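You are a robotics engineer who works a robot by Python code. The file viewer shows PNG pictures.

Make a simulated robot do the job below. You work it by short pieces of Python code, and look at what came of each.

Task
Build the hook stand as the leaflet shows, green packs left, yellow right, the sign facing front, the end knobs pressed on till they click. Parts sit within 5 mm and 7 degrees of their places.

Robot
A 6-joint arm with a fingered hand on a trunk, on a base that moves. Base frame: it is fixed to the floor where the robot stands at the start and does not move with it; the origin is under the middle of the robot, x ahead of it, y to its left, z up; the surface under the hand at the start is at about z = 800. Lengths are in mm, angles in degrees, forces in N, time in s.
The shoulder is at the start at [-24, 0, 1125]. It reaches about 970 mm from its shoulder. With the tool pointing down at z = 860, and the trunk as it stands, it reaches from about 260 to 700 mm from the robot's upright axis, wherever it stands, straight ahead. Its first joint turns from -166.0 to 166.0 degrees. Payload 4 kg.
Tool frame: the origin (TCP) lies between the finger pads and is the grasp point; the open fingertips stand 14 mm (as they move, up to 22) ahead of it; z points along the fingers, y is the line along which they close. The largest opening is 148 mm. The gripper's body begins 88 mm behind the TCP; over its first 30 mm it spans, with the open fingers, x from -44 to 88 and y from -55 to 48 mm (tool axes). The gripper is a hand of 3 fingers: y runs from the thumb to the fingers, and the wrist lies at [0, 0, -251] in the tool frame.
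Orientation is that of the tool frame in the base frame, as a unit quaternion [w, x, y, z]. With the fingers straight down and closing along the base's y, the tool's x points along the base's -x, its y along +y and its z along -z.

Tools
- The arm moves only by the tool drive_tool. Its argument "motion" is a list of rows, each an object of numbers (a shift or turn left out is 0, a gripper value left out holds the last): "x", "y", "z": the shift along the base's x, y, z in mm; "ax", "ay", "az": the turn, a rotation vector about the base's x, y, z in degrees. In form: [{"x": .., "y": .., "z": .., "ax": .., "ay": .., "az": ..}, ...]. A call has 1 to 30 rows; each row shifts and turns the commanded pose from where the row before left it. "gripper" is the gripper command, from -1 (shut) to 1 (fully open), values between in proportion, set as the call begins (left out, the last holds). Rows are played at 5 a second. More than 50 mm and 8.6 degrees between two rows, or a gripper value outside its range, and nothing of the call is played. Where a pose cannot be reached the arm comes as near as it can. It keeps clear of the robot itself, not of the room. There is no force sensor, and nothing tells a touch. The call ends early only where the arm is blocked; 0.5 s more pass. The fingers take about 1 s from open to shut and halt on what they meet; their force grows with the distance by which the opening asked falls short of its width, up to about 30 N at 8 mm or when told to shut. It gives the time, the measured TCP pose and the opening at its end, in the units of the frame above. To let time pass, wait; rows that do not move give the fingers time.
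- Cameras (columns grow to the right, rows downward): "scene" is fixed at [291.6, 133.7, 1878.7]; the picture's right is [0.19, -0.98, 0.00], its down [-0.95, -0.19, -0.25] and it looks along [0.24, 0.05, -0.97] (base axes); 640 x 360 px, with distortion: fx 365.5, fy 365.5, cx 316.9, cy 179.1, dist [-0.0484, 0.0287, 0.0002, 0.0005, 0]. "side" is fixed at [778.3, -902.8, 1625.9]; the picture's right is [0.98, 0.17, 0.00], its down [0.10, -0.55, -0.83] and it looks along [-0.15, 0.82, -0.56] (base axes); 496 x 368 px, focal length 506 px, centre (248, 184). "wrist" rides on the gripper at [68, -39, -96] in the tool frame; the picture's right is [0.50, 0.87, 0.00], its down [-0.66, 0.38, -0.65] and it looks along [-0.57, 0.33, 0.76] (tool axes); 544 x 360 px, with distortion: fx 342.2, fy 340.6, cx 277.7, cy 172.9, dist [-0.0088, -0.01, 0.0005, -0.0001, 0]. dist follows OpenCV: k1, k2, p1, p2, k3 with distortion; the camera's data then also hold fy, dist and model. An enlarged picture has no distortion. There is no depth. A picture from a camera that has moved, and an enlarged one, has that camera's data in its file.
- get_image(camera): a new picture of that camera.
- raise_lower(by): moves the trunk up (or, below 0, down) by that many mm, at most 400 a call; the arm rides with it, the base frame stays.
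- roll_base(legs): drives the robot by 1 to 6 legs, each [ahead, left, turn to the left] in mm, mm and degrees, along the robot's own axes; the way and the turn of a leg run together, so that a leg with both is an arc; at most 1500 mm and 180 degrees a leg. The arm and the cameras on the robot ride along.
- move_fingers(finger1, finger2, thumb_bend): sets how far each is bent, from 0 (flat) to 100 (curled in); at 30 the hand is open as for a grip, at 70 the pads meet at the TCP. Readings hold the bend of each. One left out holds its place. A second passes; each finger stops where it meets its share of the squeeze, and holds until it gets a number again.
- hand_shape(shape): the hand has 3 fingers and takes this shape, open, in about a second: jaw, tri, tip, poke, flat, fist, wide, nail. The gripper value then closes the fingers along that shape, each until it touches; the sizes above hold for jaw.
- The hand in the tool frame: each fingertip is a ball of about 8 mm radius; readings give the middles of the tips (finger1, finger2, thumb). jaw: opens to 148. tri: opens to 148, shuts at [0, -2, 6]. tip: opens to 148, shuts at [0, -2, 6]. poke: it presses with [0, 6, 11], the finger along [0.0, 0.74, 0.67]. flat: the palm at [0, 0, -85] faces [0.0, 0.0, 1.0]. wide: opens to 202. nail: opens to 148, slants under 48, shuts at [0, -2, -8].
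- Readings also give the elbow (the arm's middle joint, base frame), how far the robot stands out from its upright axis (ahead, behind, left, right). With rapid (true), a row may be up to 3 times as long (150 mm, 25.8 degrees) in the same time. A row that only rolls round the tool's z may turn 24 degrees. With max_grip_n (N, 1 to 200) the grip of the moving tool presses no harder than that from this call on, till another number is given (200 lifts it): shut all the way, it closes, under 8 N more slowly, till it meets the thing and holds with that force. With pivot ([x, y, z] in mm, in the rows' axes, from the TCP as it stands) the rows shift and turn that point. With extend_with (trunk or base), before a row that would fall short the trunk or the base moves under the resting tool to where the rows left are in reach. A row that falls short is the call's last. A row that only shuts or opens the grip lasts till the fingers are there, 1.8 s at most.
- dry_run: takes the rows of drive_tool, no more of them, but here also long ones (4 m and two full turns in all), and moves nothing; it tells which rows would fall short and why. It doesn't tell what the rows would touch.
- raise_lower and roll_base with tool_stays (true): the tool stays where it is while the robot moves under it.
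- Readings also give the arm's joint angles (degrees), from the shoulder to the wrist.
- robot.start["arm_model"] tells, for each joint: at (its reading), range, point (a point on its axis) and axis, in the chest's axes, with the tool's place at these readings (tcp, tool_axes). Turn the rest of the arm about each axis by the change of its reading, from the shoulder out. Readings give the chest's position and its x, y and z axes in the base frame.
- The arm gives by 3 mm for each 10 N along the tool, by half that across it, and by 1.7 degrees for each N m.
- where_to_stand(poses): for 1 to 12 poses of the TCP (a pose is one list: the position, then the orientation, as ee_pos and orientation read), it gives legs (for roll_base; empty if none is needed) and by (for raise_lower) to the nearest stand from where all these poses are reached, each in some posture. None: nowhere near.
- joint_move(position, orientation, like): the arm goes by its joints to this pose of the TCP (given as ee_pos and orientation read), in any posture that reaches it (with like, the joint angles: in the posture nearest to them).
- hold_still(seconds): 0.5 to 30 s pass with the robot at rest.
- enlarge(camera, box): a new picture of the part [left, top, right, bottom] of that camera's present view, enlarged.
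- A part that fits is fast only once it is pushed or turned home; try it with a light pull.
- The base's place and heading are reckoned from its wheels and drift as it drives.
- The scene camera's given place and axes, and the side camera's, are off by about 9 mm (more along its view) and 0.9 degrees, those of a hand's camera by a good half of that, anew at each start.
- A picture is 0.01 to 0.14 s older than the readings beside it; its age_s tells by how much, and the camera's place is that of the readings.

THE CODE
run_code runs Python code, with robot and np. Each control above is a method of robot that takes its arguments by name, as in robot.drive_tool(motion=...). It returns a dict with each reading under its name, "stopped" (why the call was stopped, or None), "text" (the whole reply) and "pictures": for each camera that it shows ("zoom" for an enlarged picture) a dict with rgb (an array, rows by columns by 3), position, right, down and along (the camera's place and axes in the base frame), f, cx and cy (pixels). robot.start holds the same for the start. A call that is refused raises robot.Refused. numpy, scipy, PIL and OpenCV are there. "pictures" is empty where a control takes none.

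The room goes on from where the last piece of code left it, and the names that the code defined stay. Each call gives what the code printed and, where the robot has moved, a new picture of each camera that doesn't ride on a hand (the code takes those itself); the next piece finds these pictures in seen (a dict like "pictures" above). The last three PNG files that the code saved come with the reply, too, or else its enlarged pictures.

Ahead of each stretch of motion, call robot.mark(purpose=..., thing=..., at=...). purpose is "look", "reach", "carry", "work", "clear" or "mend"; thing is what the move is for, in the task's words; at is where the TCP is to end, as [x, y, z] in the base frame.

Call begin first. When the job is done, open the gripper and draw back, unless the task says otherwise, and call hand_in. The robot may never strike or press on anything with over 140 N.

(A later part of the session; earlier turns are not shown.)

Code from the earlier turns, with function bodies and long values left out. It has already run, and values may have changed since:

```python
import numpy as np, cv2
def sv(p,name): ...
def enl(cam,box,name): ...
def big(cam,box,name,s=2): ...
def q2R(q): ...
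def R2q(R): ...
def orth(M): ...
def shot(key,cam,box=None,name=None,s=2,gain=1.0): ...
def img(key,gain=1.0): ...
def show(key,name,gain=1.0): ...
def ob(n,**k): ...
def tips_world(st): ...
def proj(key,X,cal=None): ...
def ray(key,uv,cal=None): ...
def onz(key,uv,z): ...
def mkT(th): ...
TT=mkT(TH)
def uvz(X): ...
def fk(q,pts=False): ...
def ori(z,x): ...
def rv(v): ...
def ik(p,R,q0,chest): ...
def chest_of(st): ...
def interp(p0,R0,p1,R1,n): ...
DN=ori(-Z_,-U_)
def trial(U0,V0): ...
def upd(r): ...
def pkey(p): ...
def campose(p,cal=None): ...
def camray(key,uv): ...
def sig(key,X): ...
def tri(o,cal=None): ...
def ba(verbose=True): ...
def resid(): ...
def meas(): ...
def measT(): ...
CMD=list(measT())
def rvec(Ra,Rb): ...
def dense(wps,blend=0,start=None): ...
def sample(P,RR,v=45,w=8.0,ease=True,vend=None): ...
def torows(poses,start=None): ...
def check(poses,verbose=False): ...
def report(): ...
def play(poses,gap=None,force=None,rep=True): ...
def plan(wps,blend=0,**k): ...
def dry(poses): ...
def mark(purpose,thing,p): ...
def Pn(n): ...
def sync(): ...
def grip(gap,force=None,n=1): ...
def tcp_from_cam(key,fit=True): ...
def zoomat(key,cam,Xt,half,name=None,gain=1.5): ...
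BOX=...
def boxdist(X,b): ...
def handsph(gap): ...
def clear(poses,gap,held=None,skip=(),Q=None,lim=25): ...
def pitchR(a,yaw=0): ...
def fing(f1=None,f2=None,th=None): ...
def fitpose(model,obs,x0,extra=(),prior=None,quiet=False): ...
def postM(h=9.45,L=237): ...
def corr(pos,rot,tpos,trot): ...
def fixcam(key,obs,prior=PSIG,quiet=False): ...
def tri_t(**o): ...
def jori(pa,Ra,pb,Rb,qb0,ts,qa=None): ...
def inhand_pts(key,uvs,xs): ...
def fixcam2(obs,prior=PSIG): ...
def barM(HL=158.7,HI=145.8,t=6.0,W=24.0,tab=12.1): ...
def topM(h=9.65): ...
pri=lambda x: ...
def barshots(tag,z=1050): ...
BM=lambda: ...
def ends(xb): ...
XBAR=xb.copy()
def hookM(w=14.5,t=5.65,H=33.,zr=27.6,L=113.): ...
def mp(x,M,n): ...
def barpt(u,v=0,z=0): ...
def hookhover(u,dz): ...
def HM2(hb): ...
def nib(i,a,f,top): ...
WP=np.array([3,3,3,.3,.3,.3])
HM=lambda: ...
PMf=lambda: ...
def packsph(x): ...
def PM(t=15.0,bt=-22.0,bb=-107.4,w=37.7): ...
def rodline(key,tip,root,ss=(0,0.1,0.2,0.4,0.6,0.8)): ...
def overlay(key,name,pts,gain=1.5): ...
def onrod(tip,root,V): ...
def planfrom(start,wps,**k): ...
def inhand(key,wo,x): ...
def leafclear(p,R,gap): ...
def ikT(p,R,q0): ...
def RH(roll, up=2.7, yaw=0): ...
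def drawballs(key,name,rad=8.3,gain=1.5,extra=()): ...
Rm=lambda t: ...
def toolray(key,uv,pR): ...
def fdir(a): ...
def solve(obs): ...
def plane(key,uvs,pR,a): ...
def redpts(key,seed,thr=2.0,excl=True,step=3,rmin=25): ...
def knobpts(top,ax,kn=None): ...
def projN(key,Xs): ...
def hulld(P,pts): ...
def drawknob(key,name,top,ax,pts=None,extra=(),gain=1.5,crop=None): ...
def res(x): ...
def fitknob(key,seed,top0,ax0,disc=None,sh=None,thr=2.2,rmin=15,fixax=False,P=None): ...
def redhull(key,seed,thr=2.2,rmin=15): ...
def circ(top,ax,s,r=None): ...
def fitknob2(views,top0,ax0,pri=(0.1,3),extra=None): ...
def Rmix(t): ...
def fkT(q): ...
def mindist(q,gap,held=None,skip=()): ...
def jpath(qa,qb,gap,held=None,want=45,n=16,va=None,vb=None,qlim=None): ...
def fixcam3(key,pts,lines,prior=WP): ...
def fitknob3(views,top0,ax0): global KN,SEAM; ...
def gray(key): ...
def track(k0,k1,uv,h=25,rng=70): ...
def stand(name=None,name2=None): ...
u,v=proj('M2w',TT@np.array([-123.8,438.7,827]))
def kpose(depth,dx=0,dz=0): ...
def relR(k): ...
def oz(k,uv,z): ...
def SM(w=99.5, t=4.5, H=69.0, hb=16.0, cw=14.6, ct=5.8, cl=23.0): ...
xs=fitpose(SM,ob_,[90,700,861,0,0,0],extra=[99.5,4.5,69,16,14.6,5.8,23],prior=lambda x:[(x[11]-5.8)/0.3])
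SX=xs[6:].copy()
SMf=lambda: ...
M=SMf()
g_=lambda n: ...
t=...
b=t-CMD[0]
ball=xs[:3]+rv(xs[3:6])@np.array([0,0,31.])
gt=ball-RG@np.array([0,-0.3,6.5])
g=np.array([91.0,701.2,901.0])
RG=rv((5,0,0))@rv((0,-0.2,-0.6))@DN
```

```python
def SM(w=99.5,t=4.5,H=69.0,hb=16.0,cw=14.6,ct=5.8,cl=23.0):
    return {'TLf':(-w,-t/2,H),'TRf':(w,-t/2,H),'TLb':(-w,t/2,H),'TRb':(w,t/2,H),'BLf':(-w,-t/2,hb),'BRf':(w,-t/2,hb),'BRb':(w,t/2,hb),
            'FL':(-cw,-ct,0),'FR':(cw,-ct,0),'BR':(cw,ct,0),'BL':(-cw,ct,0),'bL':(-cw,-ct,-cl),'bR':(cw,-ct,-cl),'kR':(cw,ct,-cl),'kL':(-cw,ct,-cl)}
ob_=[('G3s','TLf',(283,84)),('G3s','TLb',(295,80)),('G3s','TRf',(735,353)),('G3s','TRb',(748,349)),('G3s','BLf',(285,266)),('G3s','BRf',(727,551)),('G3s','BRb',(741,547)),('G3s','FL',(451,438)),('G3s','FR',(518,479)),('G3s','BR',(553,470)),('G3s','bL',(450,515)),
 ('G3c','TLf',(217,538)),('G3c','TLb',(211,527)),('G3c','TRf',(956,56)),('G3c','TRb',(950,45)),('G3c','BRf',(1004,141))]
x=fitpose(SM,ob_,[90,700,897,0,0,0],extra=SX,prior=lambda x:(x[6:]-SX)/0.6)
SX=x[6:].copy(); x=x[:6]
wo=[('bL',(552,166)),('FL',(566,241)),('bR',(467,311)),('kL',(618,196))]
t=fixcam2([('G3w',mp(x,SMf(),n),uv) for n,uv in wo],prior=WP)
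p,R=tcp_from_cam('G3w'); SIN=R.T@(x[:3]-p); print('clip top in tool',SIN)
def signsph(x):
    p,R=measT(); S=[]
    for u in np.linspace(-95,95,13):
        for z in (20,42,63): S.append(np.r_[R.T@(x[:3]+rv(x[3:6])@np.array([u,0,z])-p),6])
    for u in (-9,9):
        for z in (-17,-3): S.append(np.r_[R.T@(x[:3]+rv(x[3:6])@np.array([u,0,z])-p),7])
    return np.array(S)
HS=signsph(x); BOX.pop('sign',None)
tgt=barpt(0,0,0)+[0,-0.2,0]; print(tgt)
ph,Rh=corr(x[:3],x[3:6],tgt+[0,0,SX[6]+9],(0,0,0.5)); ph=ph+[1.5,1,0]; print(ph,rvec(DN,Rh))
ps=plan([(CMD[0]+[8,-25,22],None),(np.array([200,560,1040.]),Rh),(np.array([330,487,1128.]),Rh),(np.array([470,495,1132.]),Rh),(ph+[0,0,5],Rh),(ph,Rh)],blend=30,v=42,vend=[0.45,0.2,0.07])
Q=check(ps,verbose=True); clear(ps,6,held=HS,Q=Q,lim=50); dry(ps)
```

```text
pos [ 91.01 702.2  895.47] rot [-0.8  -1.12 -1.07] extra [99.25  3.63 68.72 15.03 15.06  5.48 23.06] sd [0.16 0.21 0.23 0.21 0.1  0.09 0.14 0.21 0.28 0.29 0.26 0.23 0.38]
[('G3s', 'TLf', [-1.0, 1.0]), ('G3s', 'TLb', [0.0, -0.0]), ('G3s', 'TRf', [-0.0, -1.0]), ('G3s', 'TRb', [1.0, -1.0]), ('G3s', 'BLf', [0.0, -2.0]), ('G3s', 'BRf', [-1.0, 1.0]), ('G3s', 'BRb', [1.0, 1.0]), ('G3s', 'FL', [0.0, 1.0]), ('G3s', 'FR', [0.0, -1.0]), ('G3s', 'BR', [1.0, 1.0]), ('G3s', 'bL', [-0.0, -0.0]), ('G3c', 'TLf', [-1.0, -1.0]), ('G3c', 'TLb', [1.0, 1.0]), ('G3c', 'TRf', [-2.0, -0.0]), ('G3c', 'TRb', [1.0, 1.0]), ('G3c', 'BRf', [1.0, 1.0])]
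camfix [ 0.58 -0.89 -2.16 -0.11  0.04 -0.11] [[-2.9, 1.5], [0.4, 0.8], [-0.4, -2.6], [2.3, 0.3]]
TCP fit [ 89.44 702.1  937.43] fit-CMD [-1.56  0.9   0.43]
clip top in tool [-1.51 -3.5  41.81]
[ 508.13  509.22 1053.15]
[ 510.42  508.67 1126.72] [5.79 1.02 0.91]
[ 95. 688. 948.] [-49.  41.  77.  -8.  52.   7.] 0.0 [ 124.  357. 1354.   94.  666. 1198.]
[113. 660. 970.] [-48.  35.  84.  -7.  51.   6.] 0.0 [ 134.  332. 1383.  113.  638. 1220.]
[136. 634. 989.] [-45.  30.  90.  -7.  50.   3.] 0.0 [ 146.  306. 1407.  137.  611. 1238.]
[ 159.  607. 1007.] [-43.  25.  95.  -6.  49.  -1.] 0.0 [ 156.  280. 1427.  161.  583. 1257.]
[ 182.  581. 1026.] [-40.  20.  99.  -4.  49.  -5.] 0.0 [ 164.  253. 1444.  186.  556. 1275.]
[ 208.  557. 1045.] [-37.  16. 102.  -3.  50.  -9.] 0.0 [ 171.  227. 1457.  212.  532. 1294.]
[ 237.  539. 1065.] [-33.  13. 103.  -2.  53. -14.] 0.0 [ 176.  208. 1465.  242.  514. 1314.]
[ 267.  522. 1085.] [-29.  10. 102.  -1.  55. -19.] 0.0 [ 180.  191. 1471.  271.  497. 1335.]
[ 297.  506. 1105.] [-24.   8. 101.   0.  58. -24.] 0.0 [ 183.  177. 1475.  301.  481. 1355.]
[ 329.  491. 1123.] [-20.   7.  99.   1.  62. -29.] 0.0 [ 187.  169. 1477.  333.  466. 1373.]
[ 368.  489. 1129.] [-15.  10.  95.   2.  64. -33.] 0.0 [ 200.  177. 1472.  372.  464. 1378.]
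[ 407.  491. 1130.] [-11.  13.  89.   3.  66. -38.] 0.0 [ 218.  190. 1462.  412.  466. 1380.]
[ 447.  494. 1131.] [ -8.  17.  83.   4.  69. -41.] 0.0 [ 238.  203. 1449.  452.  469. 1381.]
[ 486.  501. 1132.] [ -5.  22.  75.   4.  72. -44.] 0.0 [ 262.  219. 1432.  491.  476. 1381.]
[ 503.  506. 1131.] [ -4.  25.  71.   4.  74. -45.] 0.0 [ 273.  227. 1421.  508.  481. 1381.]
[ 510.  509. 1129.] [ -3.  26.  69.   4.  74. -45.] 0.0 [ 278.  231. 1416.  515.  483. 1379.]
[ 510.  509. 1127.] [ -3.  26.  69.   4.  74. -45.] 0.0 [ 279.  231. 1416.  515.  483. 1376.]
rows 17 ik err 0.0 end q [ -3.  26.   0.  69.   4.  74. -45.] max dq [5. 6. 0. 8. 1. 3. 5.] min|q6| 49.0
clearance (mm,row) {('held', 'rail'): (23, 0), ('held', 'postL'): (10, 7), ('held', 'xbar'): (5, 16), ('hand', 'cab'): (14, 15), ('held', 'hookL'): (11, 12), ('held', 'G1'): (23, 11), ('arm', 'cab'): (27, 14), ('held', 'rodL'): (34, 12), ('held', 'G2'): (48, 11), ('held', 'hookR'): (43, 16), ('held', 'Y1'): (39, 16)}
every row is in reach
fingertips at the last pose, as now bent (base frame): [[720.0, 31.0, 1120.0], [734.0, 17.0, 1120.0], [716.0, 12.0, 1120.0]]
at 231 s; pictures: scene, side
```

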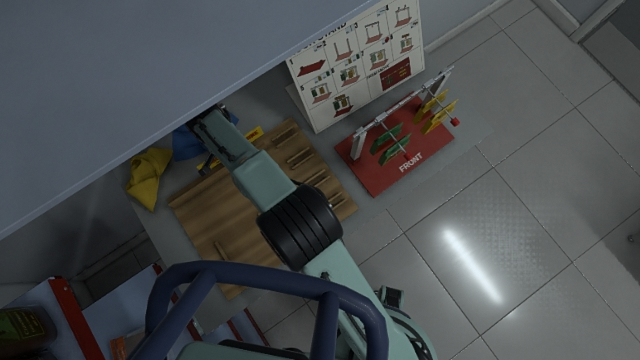

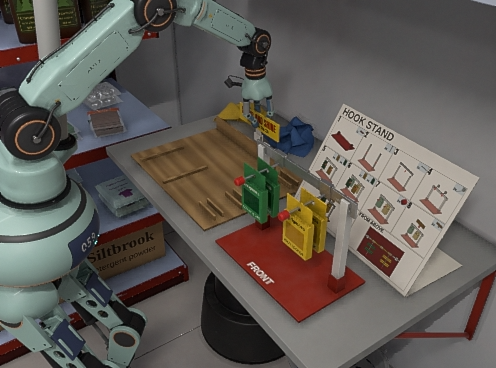

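```python
ph=ph+[0,0,-1]
ps=plan([(CMD[0]+[6,-25,22],None),(np.array([150,555,1050.]),Rh),(np.array([225,478,1122.]),Rh),(np.array([340,470,1134.]),Rh),(np.array([485,482,1132.]),Rh),(ph+[0,-2,4],Rh),(ph,Rh)],blend=26,v=42,vend=[0.45,0.2,0.07])
Q=check(ps); clear(ps,6,held=HS,Q=Q,lim=50); print(np.array([p for p,R in ps]).round(0)); dry(ps)
```

```text
rows 18 ik err 0.0 end q [ -3.  26.   0.  69.   4.  74. -45.] max dq [6. 6. 0. 9. 1. 3. 6.] min|q6| 49.0
clearance (mm,row) {('held', 'rail'): (23, 0), ('hand', 'cab'): (16, 16), ('held', 'xbar'): (4, 17), ('held', 'postL'): (29, 11), ('arm', 'cab'): (29, 16), ('held', 'hookL'): (21, 13), ('held', 'G1'): (23, 13), ('held', 'G2'): (38, 12), ('held', 'rodL'): (35, 13), ('held', 'hookR'): (42, 17), ('held', 'Y1'): (39, 17)}
[[  94.  688.  949.]
 [ 105.  657.  973.]
 [ 119.  626.  996.]
 [ 132.  596. 1020.]
 [ 146.  565. 1043.]
 [ 166.  538. 1066.]
 [ 190.  514. 1088.]
 [ 214.  490. 1111.]
 [ 249.  476. 1124.]
 [ 289.  474. 1129.]
 [ 330.  471. 1133.]
 [ 371.  473. 1134.]
 [ 411.  476. 1133.]
 [ 452.  479. 1132.]
 [ 491.  490. 1131.]
 [ 505.  501. 1130.]
 [ 510.  507. 1128.]
 [ 510.  509. 1126.]]
every row is in reach
fingertips at the last pose, as now bent (base frame): [[720.0, 31.0, 1119.0], [734.0, 17.0, 1119.0], [716.0, 12.0, 1119.0]]
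at 231 s; pictures: scene, side
```

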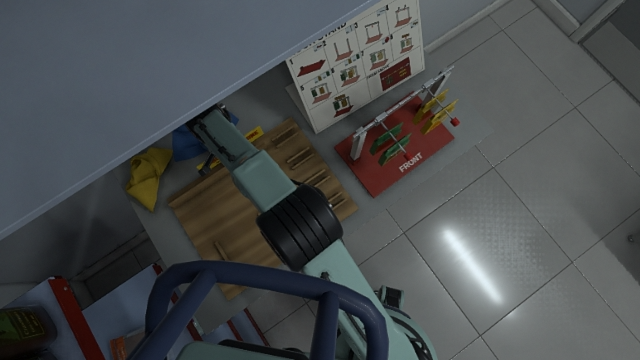

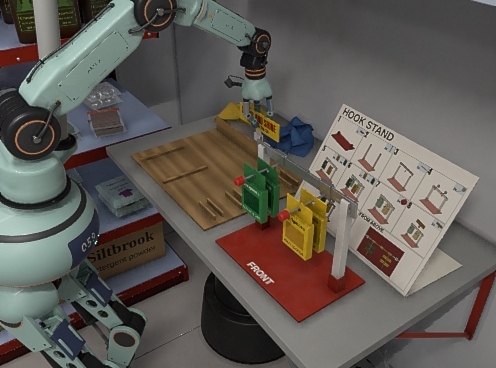

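```python
mark('carry','sign',ph); play(ps)
zoomat('G4w','wrist',barpt(0,0,12),130,'a.png'); zoomat('G4s','side',barpt(0,0,45),60,'b.png'); zoomat('G4z','side',barpt(0,0,15),42,'c.png')
```

```text
t 234.7 stopped None TCP [ 510.94  508.24 1127.  ] err [ 0.52 -0.43  1.28] rot err [-0.37 -0.08 -0.17] gap 3.7 tips [[10.2, 8.1, 8.3], [-9.0, 8.3, 7.1], [0.6, -8.3, 5.8]] q [-3.6, 26.2, 0.0, 68.9, 4.1, 74.0, -44.6]
at 235 s; pictures: scene, side, a.png, b.png, c.png
```

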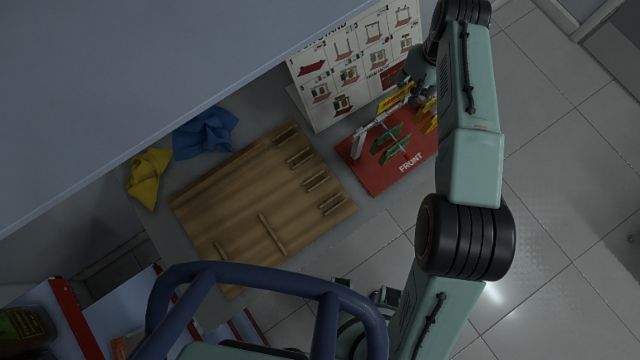

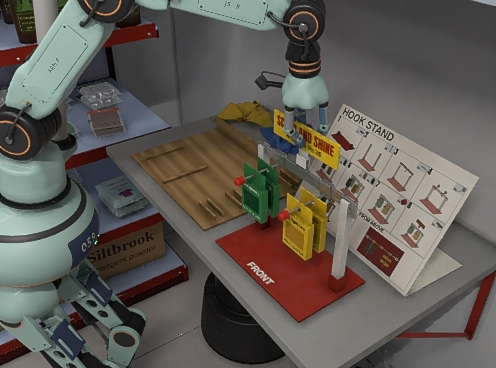

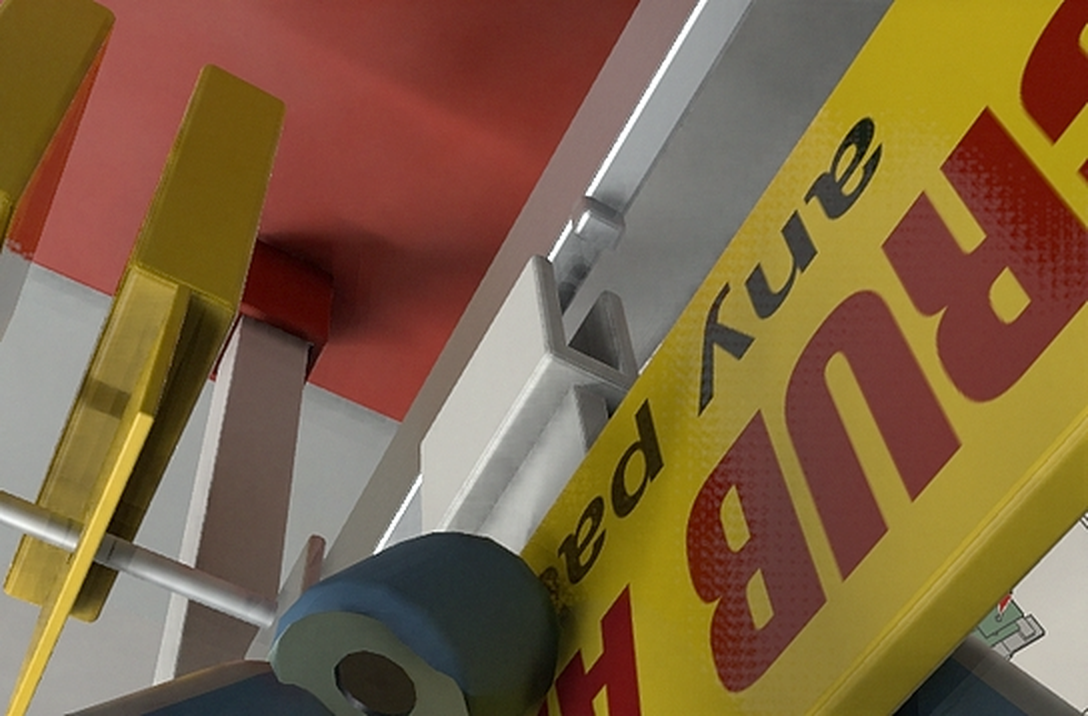

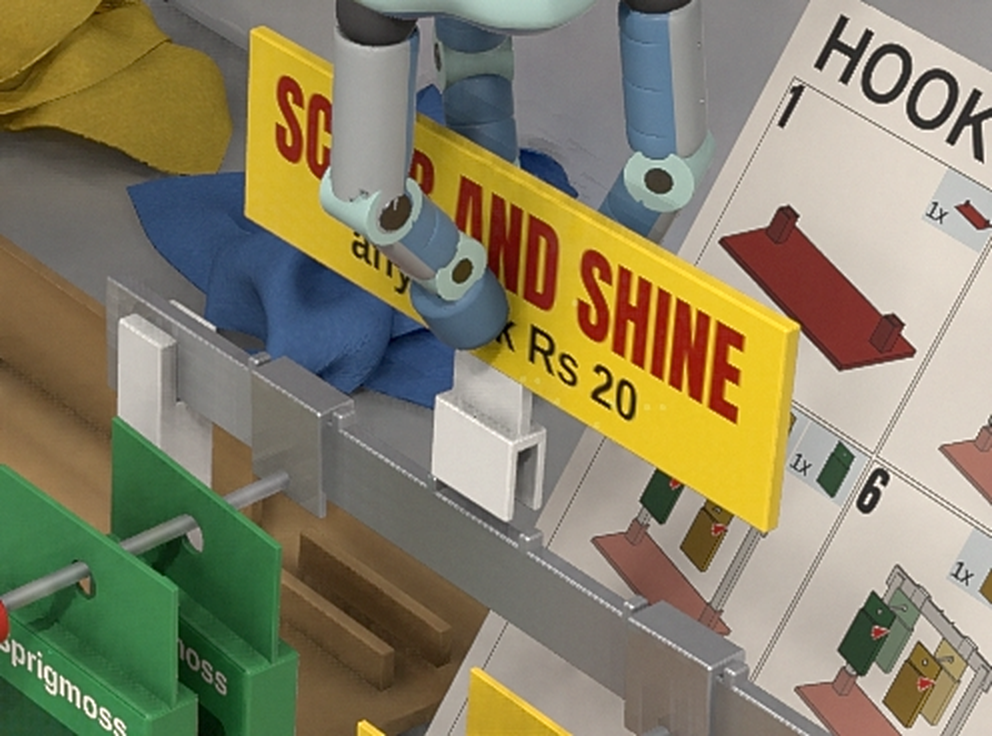

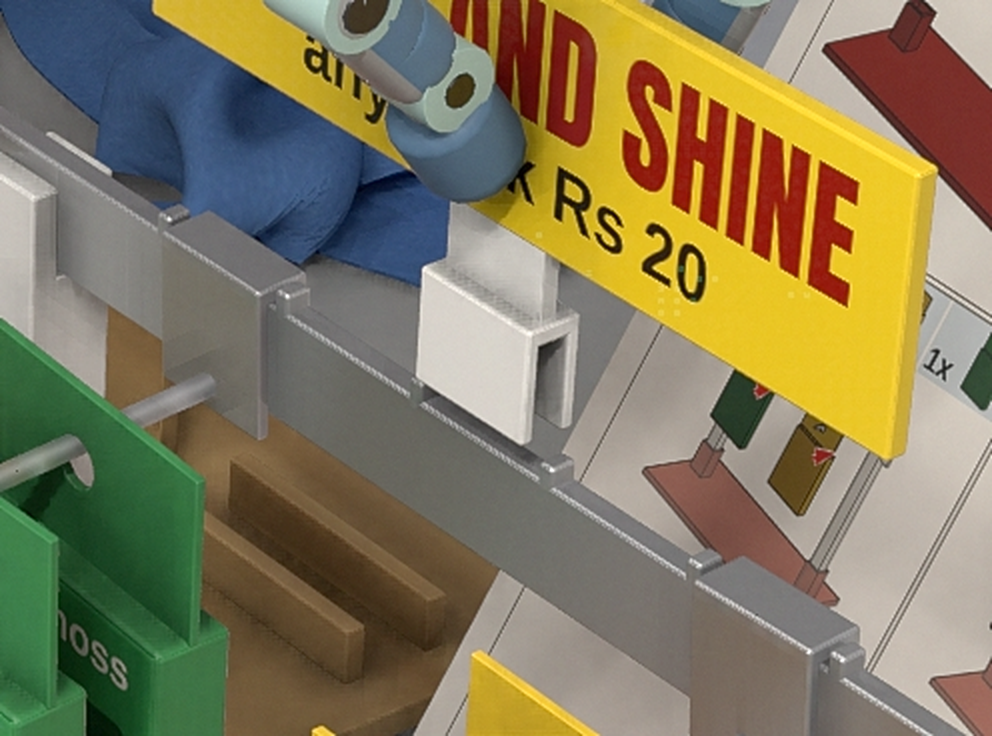

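```python
zoomat('G4c','scene',barpt(-30,0,30),45,'a.png',gain=2)
shot('G4w2','wrist',[ (proj('_w',TT@barpt(-12,0,10))/2)[0]-50,(proj('_w',TT@barpt(-12,0,10))/2)[1]-33,(proj('_w',TT@barpt(-12,0,10))/2)[0]+50,(proj('_w',TT@barpt(-12,0,10))/2)[1]+33],'b.png',gain=1.5)
overlay('G4z','c.png',[nib(i,a,f,True) for i in (2,3,4,5) for a in 'LR' for f in 'FB']+[barpt(u,-2.75,0) for u in range(-50,51,10)])
```

```text
at 235 s; pictures: a.png, b.png, c.png
```

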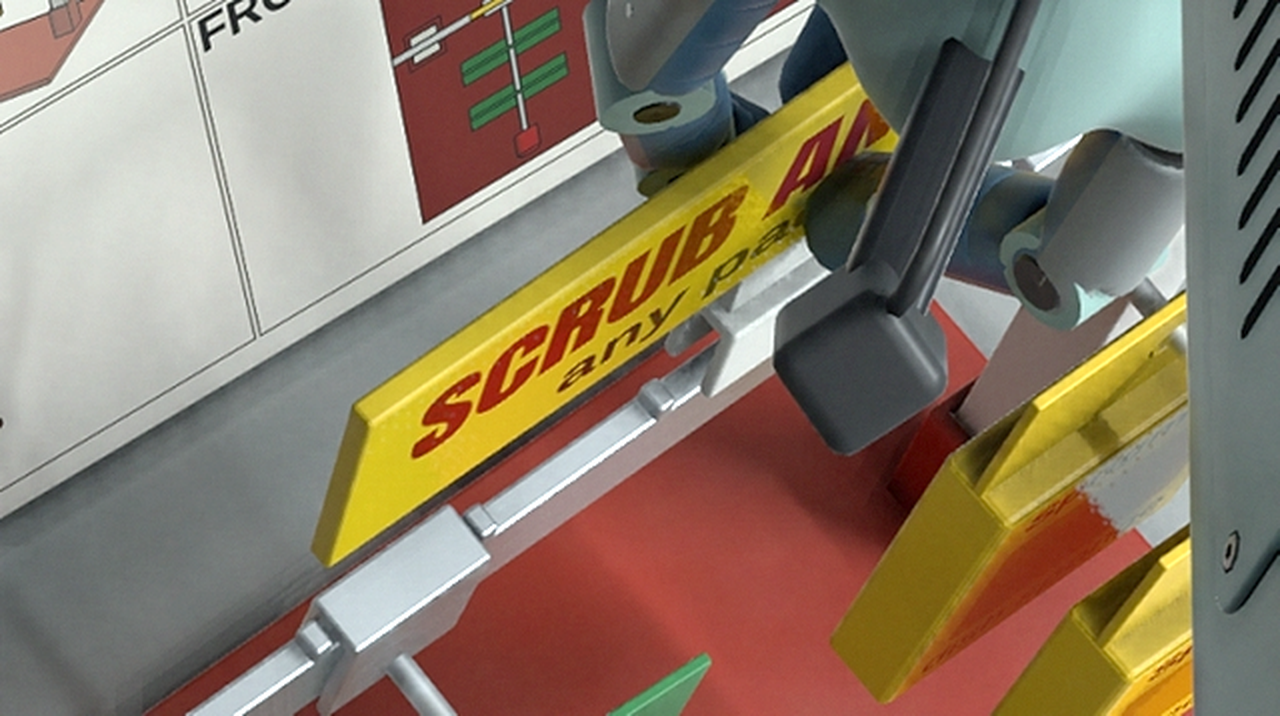

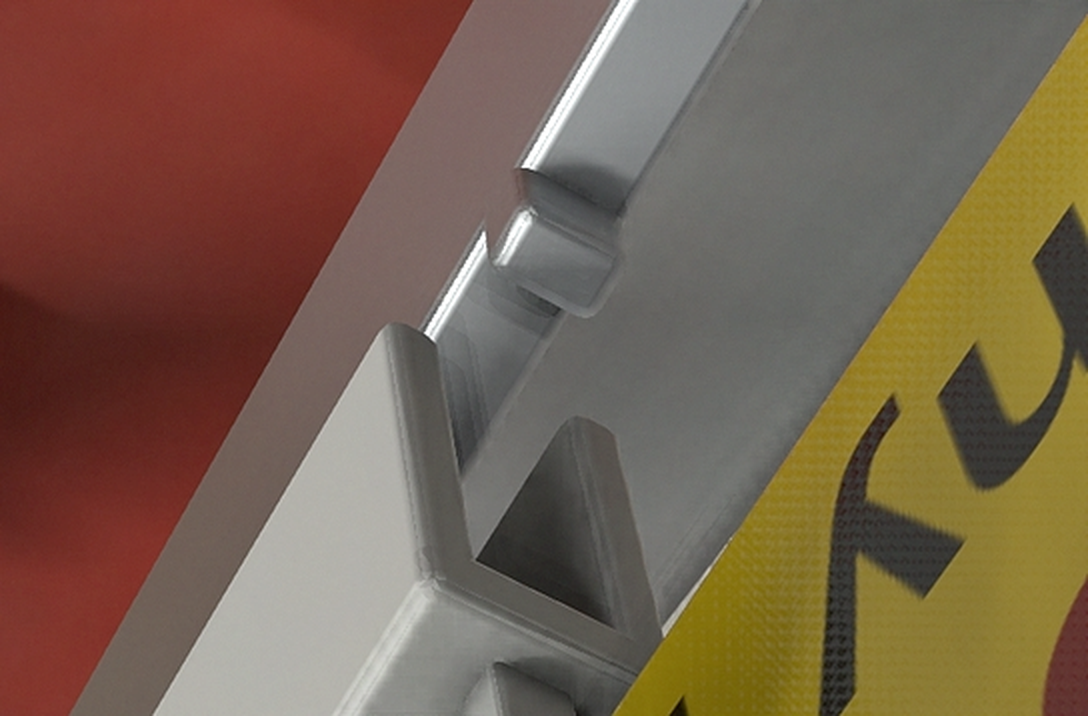

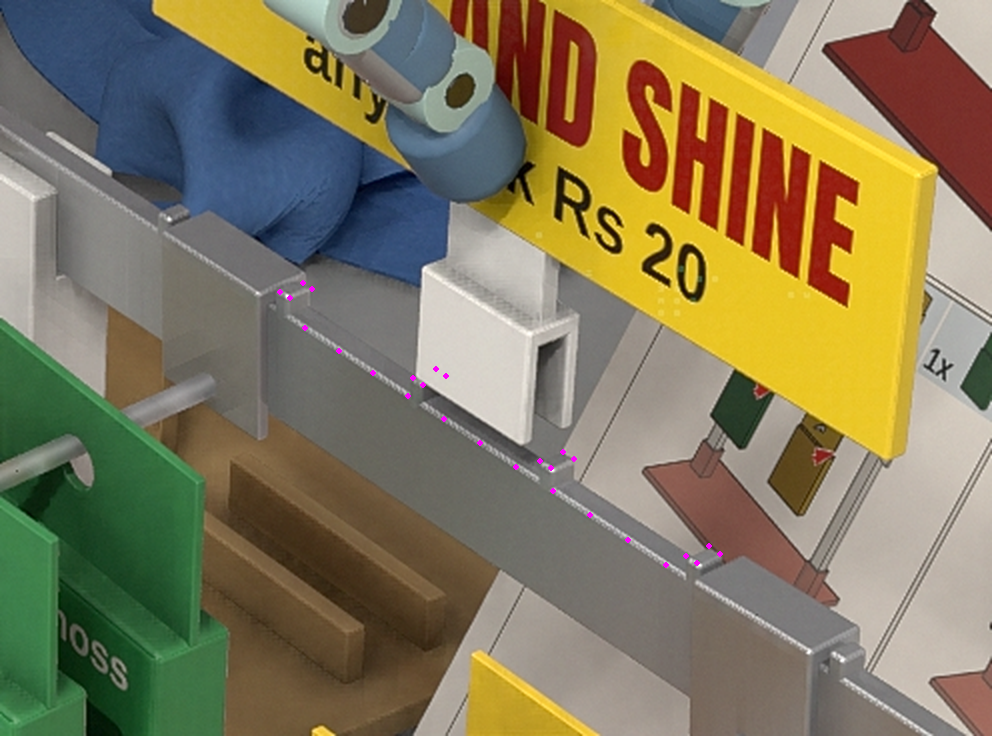

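```python
print(CMD)
print(SMf() if callable(SMf) else SMf)
```

```text
[array([ 510.42,  508.67, 1125.72]), array([[-1.  , -0.01, -0.02],
       [-0.02,  0.99,  0.1 ],
       [ 0.02,  0.1 , -0.99]])]
{'TLf': (np.float64(-99.24854692432798), np.float64(-1.812669847545935), np.float64(68.72081709821855)), 'TRf': (np.float64(99.24854692432798), np.float64(-1.812669847545935), np.float64(68.72081709821855)), 'TLb': (np.float64(-99.24854692432798), np.float64(1.812669847545935), np.float64(68.72081709821855)), 'TRb': (np.float64(99.24854692432798), np.float64(1.812669847545935), np.float64(68.72081709821855)), 'BLf': (np.float64(-99.24854692432798), np.float64(-1.812669847545935), np.float64(15.027203585077386)), 'BRf': (np.float64(99.24854692432798), np.float64(-1.812669847545935), np.float64(15.027203585077386)), 'BRb': (np.float64(99.24854692432798), np.float64(1.812669847545935), np.float64(15.027203585077386)), 'FL': (np.float64(-15.060596338676216), np.float64(-5.479072060937779), 0), 'FR': (np.float64(15.060596338676216), np.float64(-5.479072060937779), 0), 'BR': (np.float64(15.060596338676216), np.float64(5.479072060937779), 0), 'BL': (np.float64(-15.060596338676216), np.float64(5.479072060937779), 0), 'bL': (np.float64(-15.060596338676216), np.float64(-5.479072060937779), np.float64(-23.06152631592571)), 'bR': (np.float64(15.060596338676216), np.float64(-5.479072060937779), np.float64(-23.06152631592571)), 'kR': (np.float64(15.060596338676216), np.float64(5.479072060937779), np.float64(-23.06152631592571)), 'kL': (np.float64(-15.060596338676216), np.float64(5.479072060937779), np.float64(-23.06152631592571))}
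at 235 s; pictures: none, as the robot has not moved
```

```python
obs=[('G4s',n,uv) for n,uv in dict(TLf=(250,31), TRf=(785,329), TRb=(799,324), BLf=(246,213), BRf=(764,533), BRb=(778,528), FL=(436,398), FR=(517,440), BR=(547,428), bL=(432,474), bR=(510,520), kR=(541,507)).items()]
obs+=[('G4z',n,uv) for n,uv in dict(FL=(422,268), FR=(534,331), BR=(578,317), bL=(417,376), bR=(524,444), kR=(571,425), TRf=(921,177), TRb=(938,170), BRf=(889,461), BLf=(152,14)).items()]
obs+=[('G4c',n,uv) for n,uv in dict(TLf=(368,420), TLb=(355,405), BLf=(329,568), FL=(730,334), bL=(710,398)).items()]
x=fitpose(SMf,obs,np.array([508,509,1085,0,0,0.]))
ow=[('G4w',n,uv) for n,uv in dict(bL=(535,255), FL=(552,355), bR=(420,444), kL=(618,296)).items()]+[('G4w2',n,uv) for n,uv in dict(bL=(386,322), FL=(428,585), kL=(612,432)).items()]
x2=fitpose(SMf,obs+ow,x)
print(barpt(0,0,0), XBAR)
overlay('G4w2','a.png',[nib(3,a,f,t) for a in 'LR' for f in 'FB' for t in (0,1)]+[mp(x,SMf(),n) for n in ('bL','FL','kL','bR')])
overlay('G4z','b.png',[nib(i,a,f,t) for i in (3,4) for a in 'LR' for f in 'FB' for t in (0,1)]+[mp(x,SMf(),n) for n in ('bL','FL','FR','BR','kR','bR')])
overlay('G4w','c.png',[nib(i,a,f,t) for i in (2,3,4) for a in 'LR' for f in 'FB' for t in (0,1)]+[mp(x,SMf(),n) for n in ('bL','FL','kL','bR')])
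```

```text
pos [ 509.    508.22 1085.05] rot [-0.12 -0.6   0.23] extra [] sd [0.12 0.11 0.11 0.11 0.06 0.06]
[('G4s', 'TLf', [0.0, 0.0]), ('G4s', 'TRf', [-3.0, -2.0]), ('G4s', 'TRb', [-1.0, -2.0]), ('G4s', 'BLf', [1.0, -2.0]), ('G4s', 'BRf', [-2.0, 2.0]), ('G4s', 'BRb', [1.0, 1.0]), ('G4s', 'FL', [0.0, 3.0]), ('G4s', 'FR', [3.0, -4.0]), ('G4s', 'BR', [0.0, -3.0]), ('G4s', 'bL', [1.0, 1.0]), ('G4s', 'bR', [2.0, -3.0]), ('G4s', 'kR', [0.0, -2.0]), ('G4z', 'FL', [-0.0, 2.0]), ('G4z', 'FR', [1.0, -4.0]), ('G4z', 'BR', [-1.0, 0.0]), ('G4z', 'bL', [1.0, -0.0]), ('G4z', 'bR', [-1.0, -2.0]), ('G4z', 'kR', [0.0, -2.0]), ('G4z', 'TRf', [1.0, 2.0]), ('G4z', 'TRb', [1.0, 2.0]), ('G4z', 'BRf', [-0.0, 2.0]), ('G4z', 'BLf', [-1.0, 2.0]), ('G4c', 'TLf', [-2.0, -1.0]), ('G4c', 'TLb', [-1.0, 1.0]), ('G4c', 'BLf', [2.0, 4.0]), ('G4c', 'FL', [-1.0, -1.0]), ('G4c', 'bL', [6.0, 3.0])]
pos [ 511.13  506.84 1086.71] rot [ 0.08 -0.91 -0.24] extra [] sd [0.08 0.07 0.11 0.16 0.08 0.09]
[('G4s', 'TLf', [-2.0, 1.0]), ('G4s', 'TRf', [-2.0, 1.0]), ('G4s', 'TRb', [1.0, 0.0]), ('G4s', 'BLf', [-2.0, -2.0]), ('G4s', 'BRf', [-2.0, 3.0]), ('G4s', 'BRb', [1.0, 3.0]), ('G4s', 'FL', [-1.0, 3.0]), ('G4s', 'FR', [2.0, -3.0]), ('G4s', 'BR', [-1.0, -2.0]), ('G4s', 'bL', [-1.0, 1.0]), ('G4s', 'bR', [0.0, -2.0]), ('G4s', 'kR', [-2.0, -2.0]), ('G4z', 'FL', [-3.0, 2.0]), ('G4z', 'FR', [-0.0, -3.0]), ('G4z', 'BR', [-4.0, 1.0]), ('G4z', 'bL', [-2.0, 0.0]), ('G4z', 'bR', [-3.0, -2.0]), ('G4z', 'kR', [-3.0, -2.0]), ('G4z', 'TRf', [3.0, 6.0]), ('G4z', 'TRb', [3.0, 5.0]), ('G4z', 'BRf', [-0.0, 4.0]), ('G4z', 'BLf', [-5.0, 2.0]), ('G4c', 'TLf', [-16.0, 4.0]), ('G4c', 'TLb', [-14.0, 7.0]), ('G4c', 'BLf', [-12.0, 11.0]), ('G4c', 'FL', [-18.0, 4.0]), ('G4c', 'bL', [-11.0, 9.0]), ('G4w', 'bL', [-1.0, 13.0]), ('G4w', 'FL', [2.0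, 16.0]), ('G4w', 'bR', [2.0, 2.0]), ('G4w', 'kL', [2.0, 11.0]), ('G4w2', 'bL', [-7.0, 31.0]), ('G4w2', 'FL', [-2.0, 42.0]), ('G4w2', 'kL', [10.0, 30.0])]
[ 508.13  509.42 1053.15] [ 508.13  509.38 1029.35   -0.09   -0.01    0.51]
at 235 s; pictures: a.png, b.png, c.png
```

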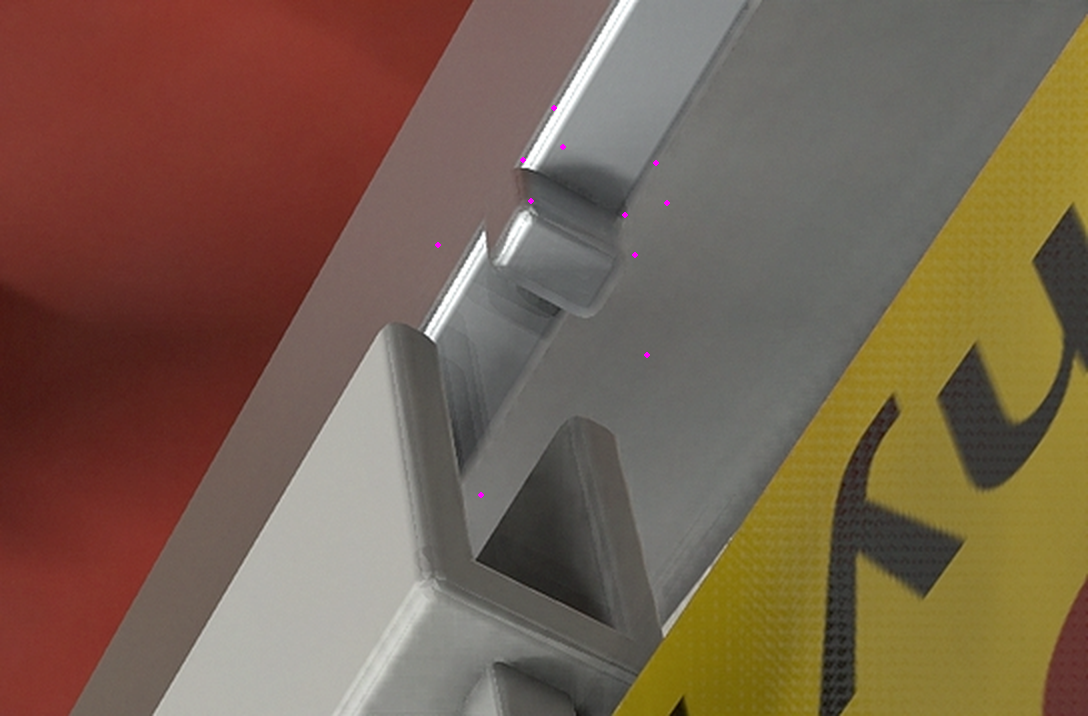

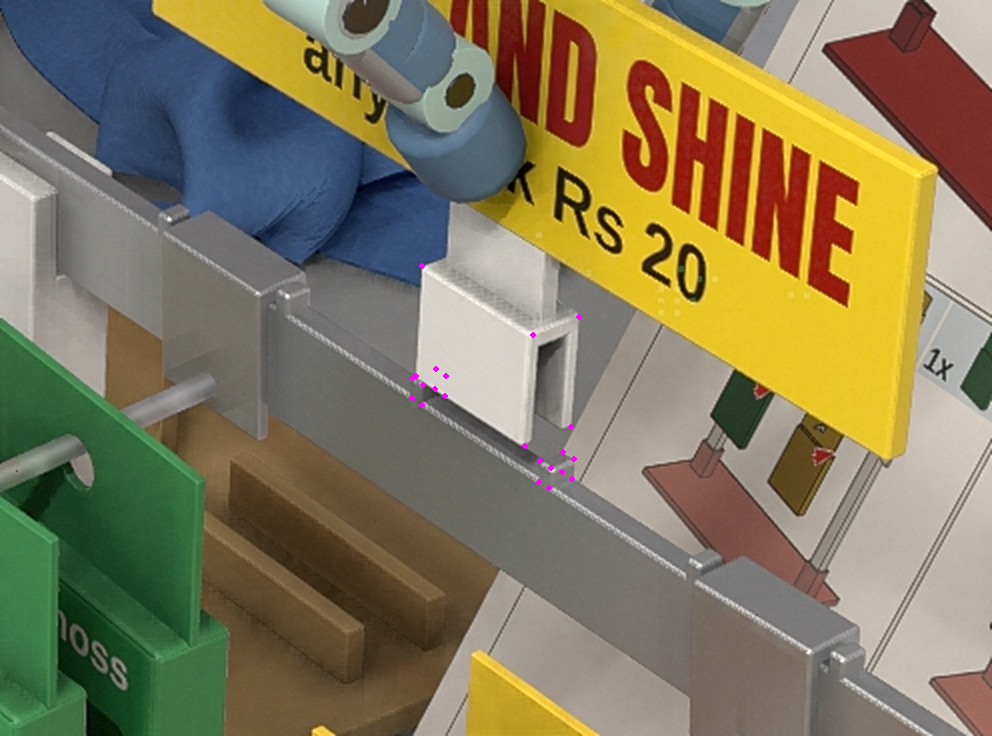

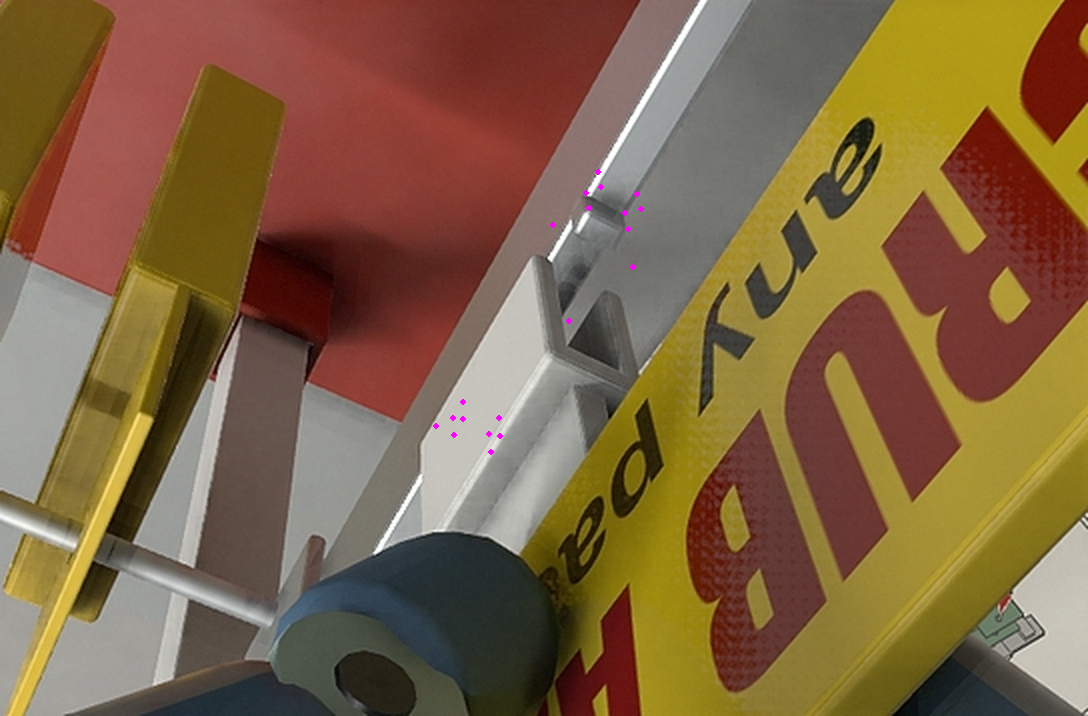

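```python
pts=[(nib(3,'L','F',1),(523,205),0.3),(nib(3,'L','B',1),(624,254),0.3),(nib(3,'R','F',1),(490,266),0.3),(nib(3,'R','B',1),(592,321),0.3),(nib(3,'L','F',0),(516,166),0.3)]
Fa,Fb=barpt(-100,-2.75,0),barpt(100,-2.75,0); Ba,Bb=barpt(-100,2.75,0),barpt(100,2.75,0)
lines=[(Fa,Fb,(613,0),0.2),(Fa,Fb,(424,333),0.2),(Ba,Bb,(757,0),0.2),(Ba,Bb,(464,475),0.2)]
t=fixcam3('G4w2',pts,lines)
x2=fitpose(SMf,obs+ow,x)
overlay('G4w2','a.png',[nib(3,a,f,t) for a in 'LR' for f in 'FB' for t in (0,1)]+[mp(x2,SMf(),n) for n in ('bL','FL','kL','bR')])
overlay('G4w','c.png',[nib(i,a,f,t) for i in (2,3,4) for a in 'LR' for f in 'FB' for t in (0,1)]+[mp(x2,SMf(),n) for n in ('bL','FL','kL','bR')]+[barpt(u,v,0) for u in range(-60,60,10) for v in (-2.75,2.75)])
```

```text
camfix [ 1.7  -2.39 -0.3   0.09  0.01  0.03] [ 0.1  0.6  0.  -0.2  1.6 -0.1 -0.4 -0.5 -0.2 -0.7 -0.6 -0.3  0.1  0.4  0.1  0.3 -1.  -0.5 -0. ]
TCP fit [ 509.1   508.29 1125.  ] fit-CMD [-1.33 -0.38 -0.71]
pos [ 509.38  508.1  1085.38] rot [ 0.01 -0.67  0.11] extra [] sd [0.06 0.06 0.09 0.1  0.06 0.06]
[('G4s', 'TLf', [-0.0, 0.0]), ('G4s', 'TRf', [-3.0, -1.0]), ('G4s', 'TRb', [-0.0, -1.0]), ('G4s', 'BLf', [0.0, -2.0]), ('G4s', 'BRf', [-2.0, 2.0]), ('G4s', 'BRb', [1.0, 2.0]), ('G4s', 'FL', [-0.0, 3.0]), ('G4s', 'FR', [3.0, -3.0]), ('G4s', 'BR', [-0.0, -2.0]), ('G4s', 'bL', [0.0, 1.0]), ('G4s', 'bR', [1.0, -2.0]), ('G4s', 'kR', [-1.0, -2.0]), ('G4z', 'FL', [-1.0, 2.0]), ('G4z', 'FR', [1.0, -3.0]), ('G4z', 'BR', [-2.0, 1.0]), ('G4z', 'bL', [-0.0, 0.0]), ('G4z', 'bR', [-2.0, -2.0]), ('G4z', 'kR', [-1.0, -2.0]), ('G4z', 'TRf', [1.0, 3.0]), ('G4z', 'TRb', [2.0, 2.0]), ('G4z', 'BRf', [-1.0, 3.0]), ('G4z', 'BLf', [-2.0, 2.0]), ('G4c', 'TLf', [-4.0, -0.0]), ('G4c', 'TLb', [-3.0, 3.0]), ('G4c', 'BLf', [-0.0, 6.0]), ('G4c', 'FL', [-4.0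, 1.0]), ('G4c', 'bL', [3.0, 5.0]), ('G4w', 'bL', [-1.0, 2.0]), ('G4w', 'FL', [2.0, 4.0]), ('G4w', 'bR', [-0.0, -7.0]), ('G4w', 'kL', [1.0, 2.0]), ('G4w2', 'bL', [-8.0, 4.0]), ('G4w2', 'FL', [-3.0, 11.0]), ('G4w2', 'kL', [8.0, 6.0])]
at 235 s; pictures: a.png, c.png
```

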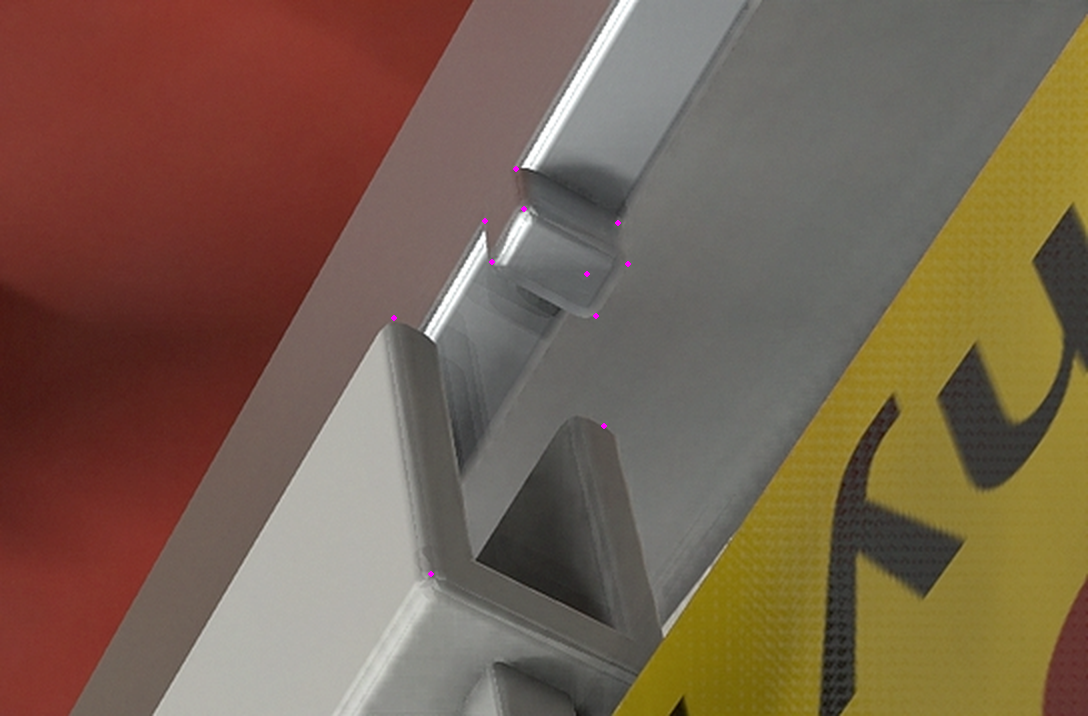

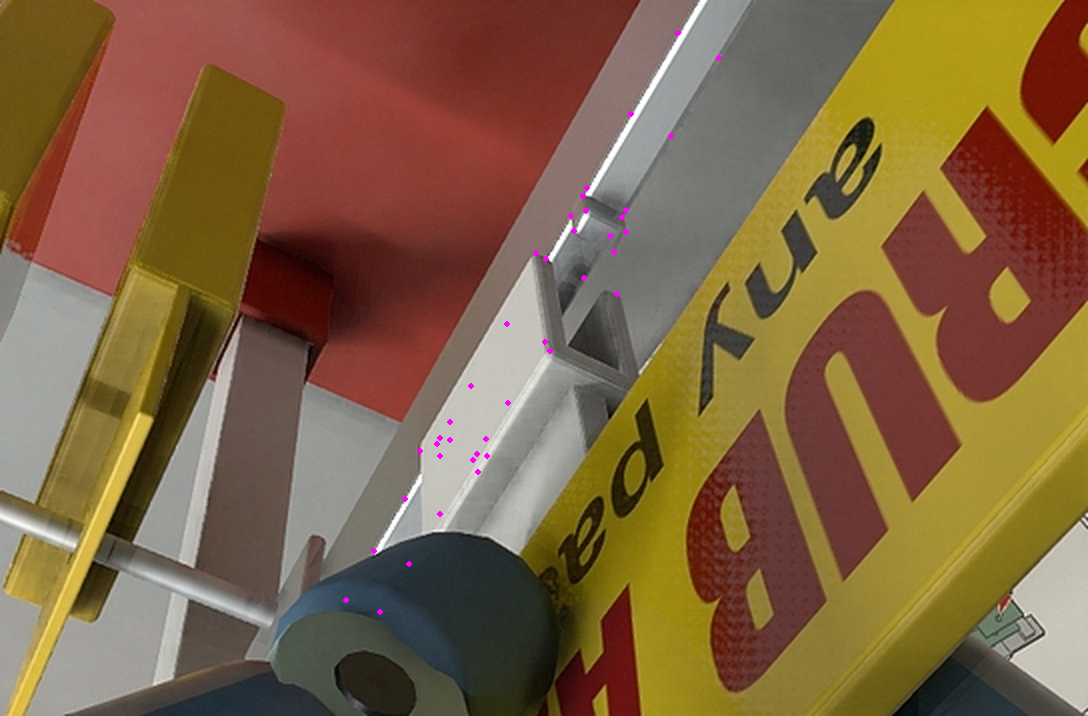

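```python
xs_=np.r_[(x2[:3]*2+x[:3])/3,(x2[3:6]*2+x[3:6])/3]
tp=barpt(0,0,0)+[0,-0.1,0]; tp[2]=1081.3
p1,R1=corr(xs_[:3],xs_[3:6],tp,[0,0,0.5])
print(p1-CMD[0], rvec(R1@CMD[1].T))
pf=p1-[0,0,24.9]
mark('carry','sign',pf)
play([(p1,R1)])
zoomat('G5z','side',(508,509,1075),48,'a.png',gain=1.4)
shot('G5w','wrist',None)
u,v=proj('G5w',TT@barpt(-15,0,5))/2; print(u,v)
shot('G5w2','wrist',[u-68,v-45,u+68,v+45],'b.png',gain=1.4)
```

```text
Traceback (most recent call last):
  File "code199", line 5, in <module>
    print(p1-CMD[0], rvec(R1@CMD[1].T))
                     ~~~~^^^^^^^^^^^^^
TypeError: rvec() missing 1 required positional argument: 'Rb'
at 235 s; pictures: none, as the robot has not moved
```

```python
print(p1-CMD[0], rvec(CMD[1],R1))
pf=p1-[0,0,24.9]
mark('carry','sign',pf)
play([(p1,R1)])
zoomat('G5z','side',(508,509,1075),48,'a.png',gain=1.4)
shot('G5w','wrist',None)
u,v=proj('G5w',TT@barpt(-15,0,5))/2; print(u,v)
shot('G5w2','wrist',[u-68,v-45,u+68,v+45],'b.png',gain=1.4)
```

```text
[-0.65  1.17 -3.99] [0.03 0.64 0.35]
t 235.2 stopped None TCP [ 512.3   508.84 1122.  ] err [ 2.53 -1.    0.28] rot err [-0.05 -0.36 -0.03] gap 3.7 tips [[10.2, 8.1, 8.3], [-9.0, 8.3, 7.1], [0.6, -8.3, 5.8]] q [-3.3, 26.4, 0.0, 69.4, 4.7, 73.5, -45.6]
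282.17260144310046 67.02631388230348
at 235 s; pictures: scene, side, a.png, b.png
```

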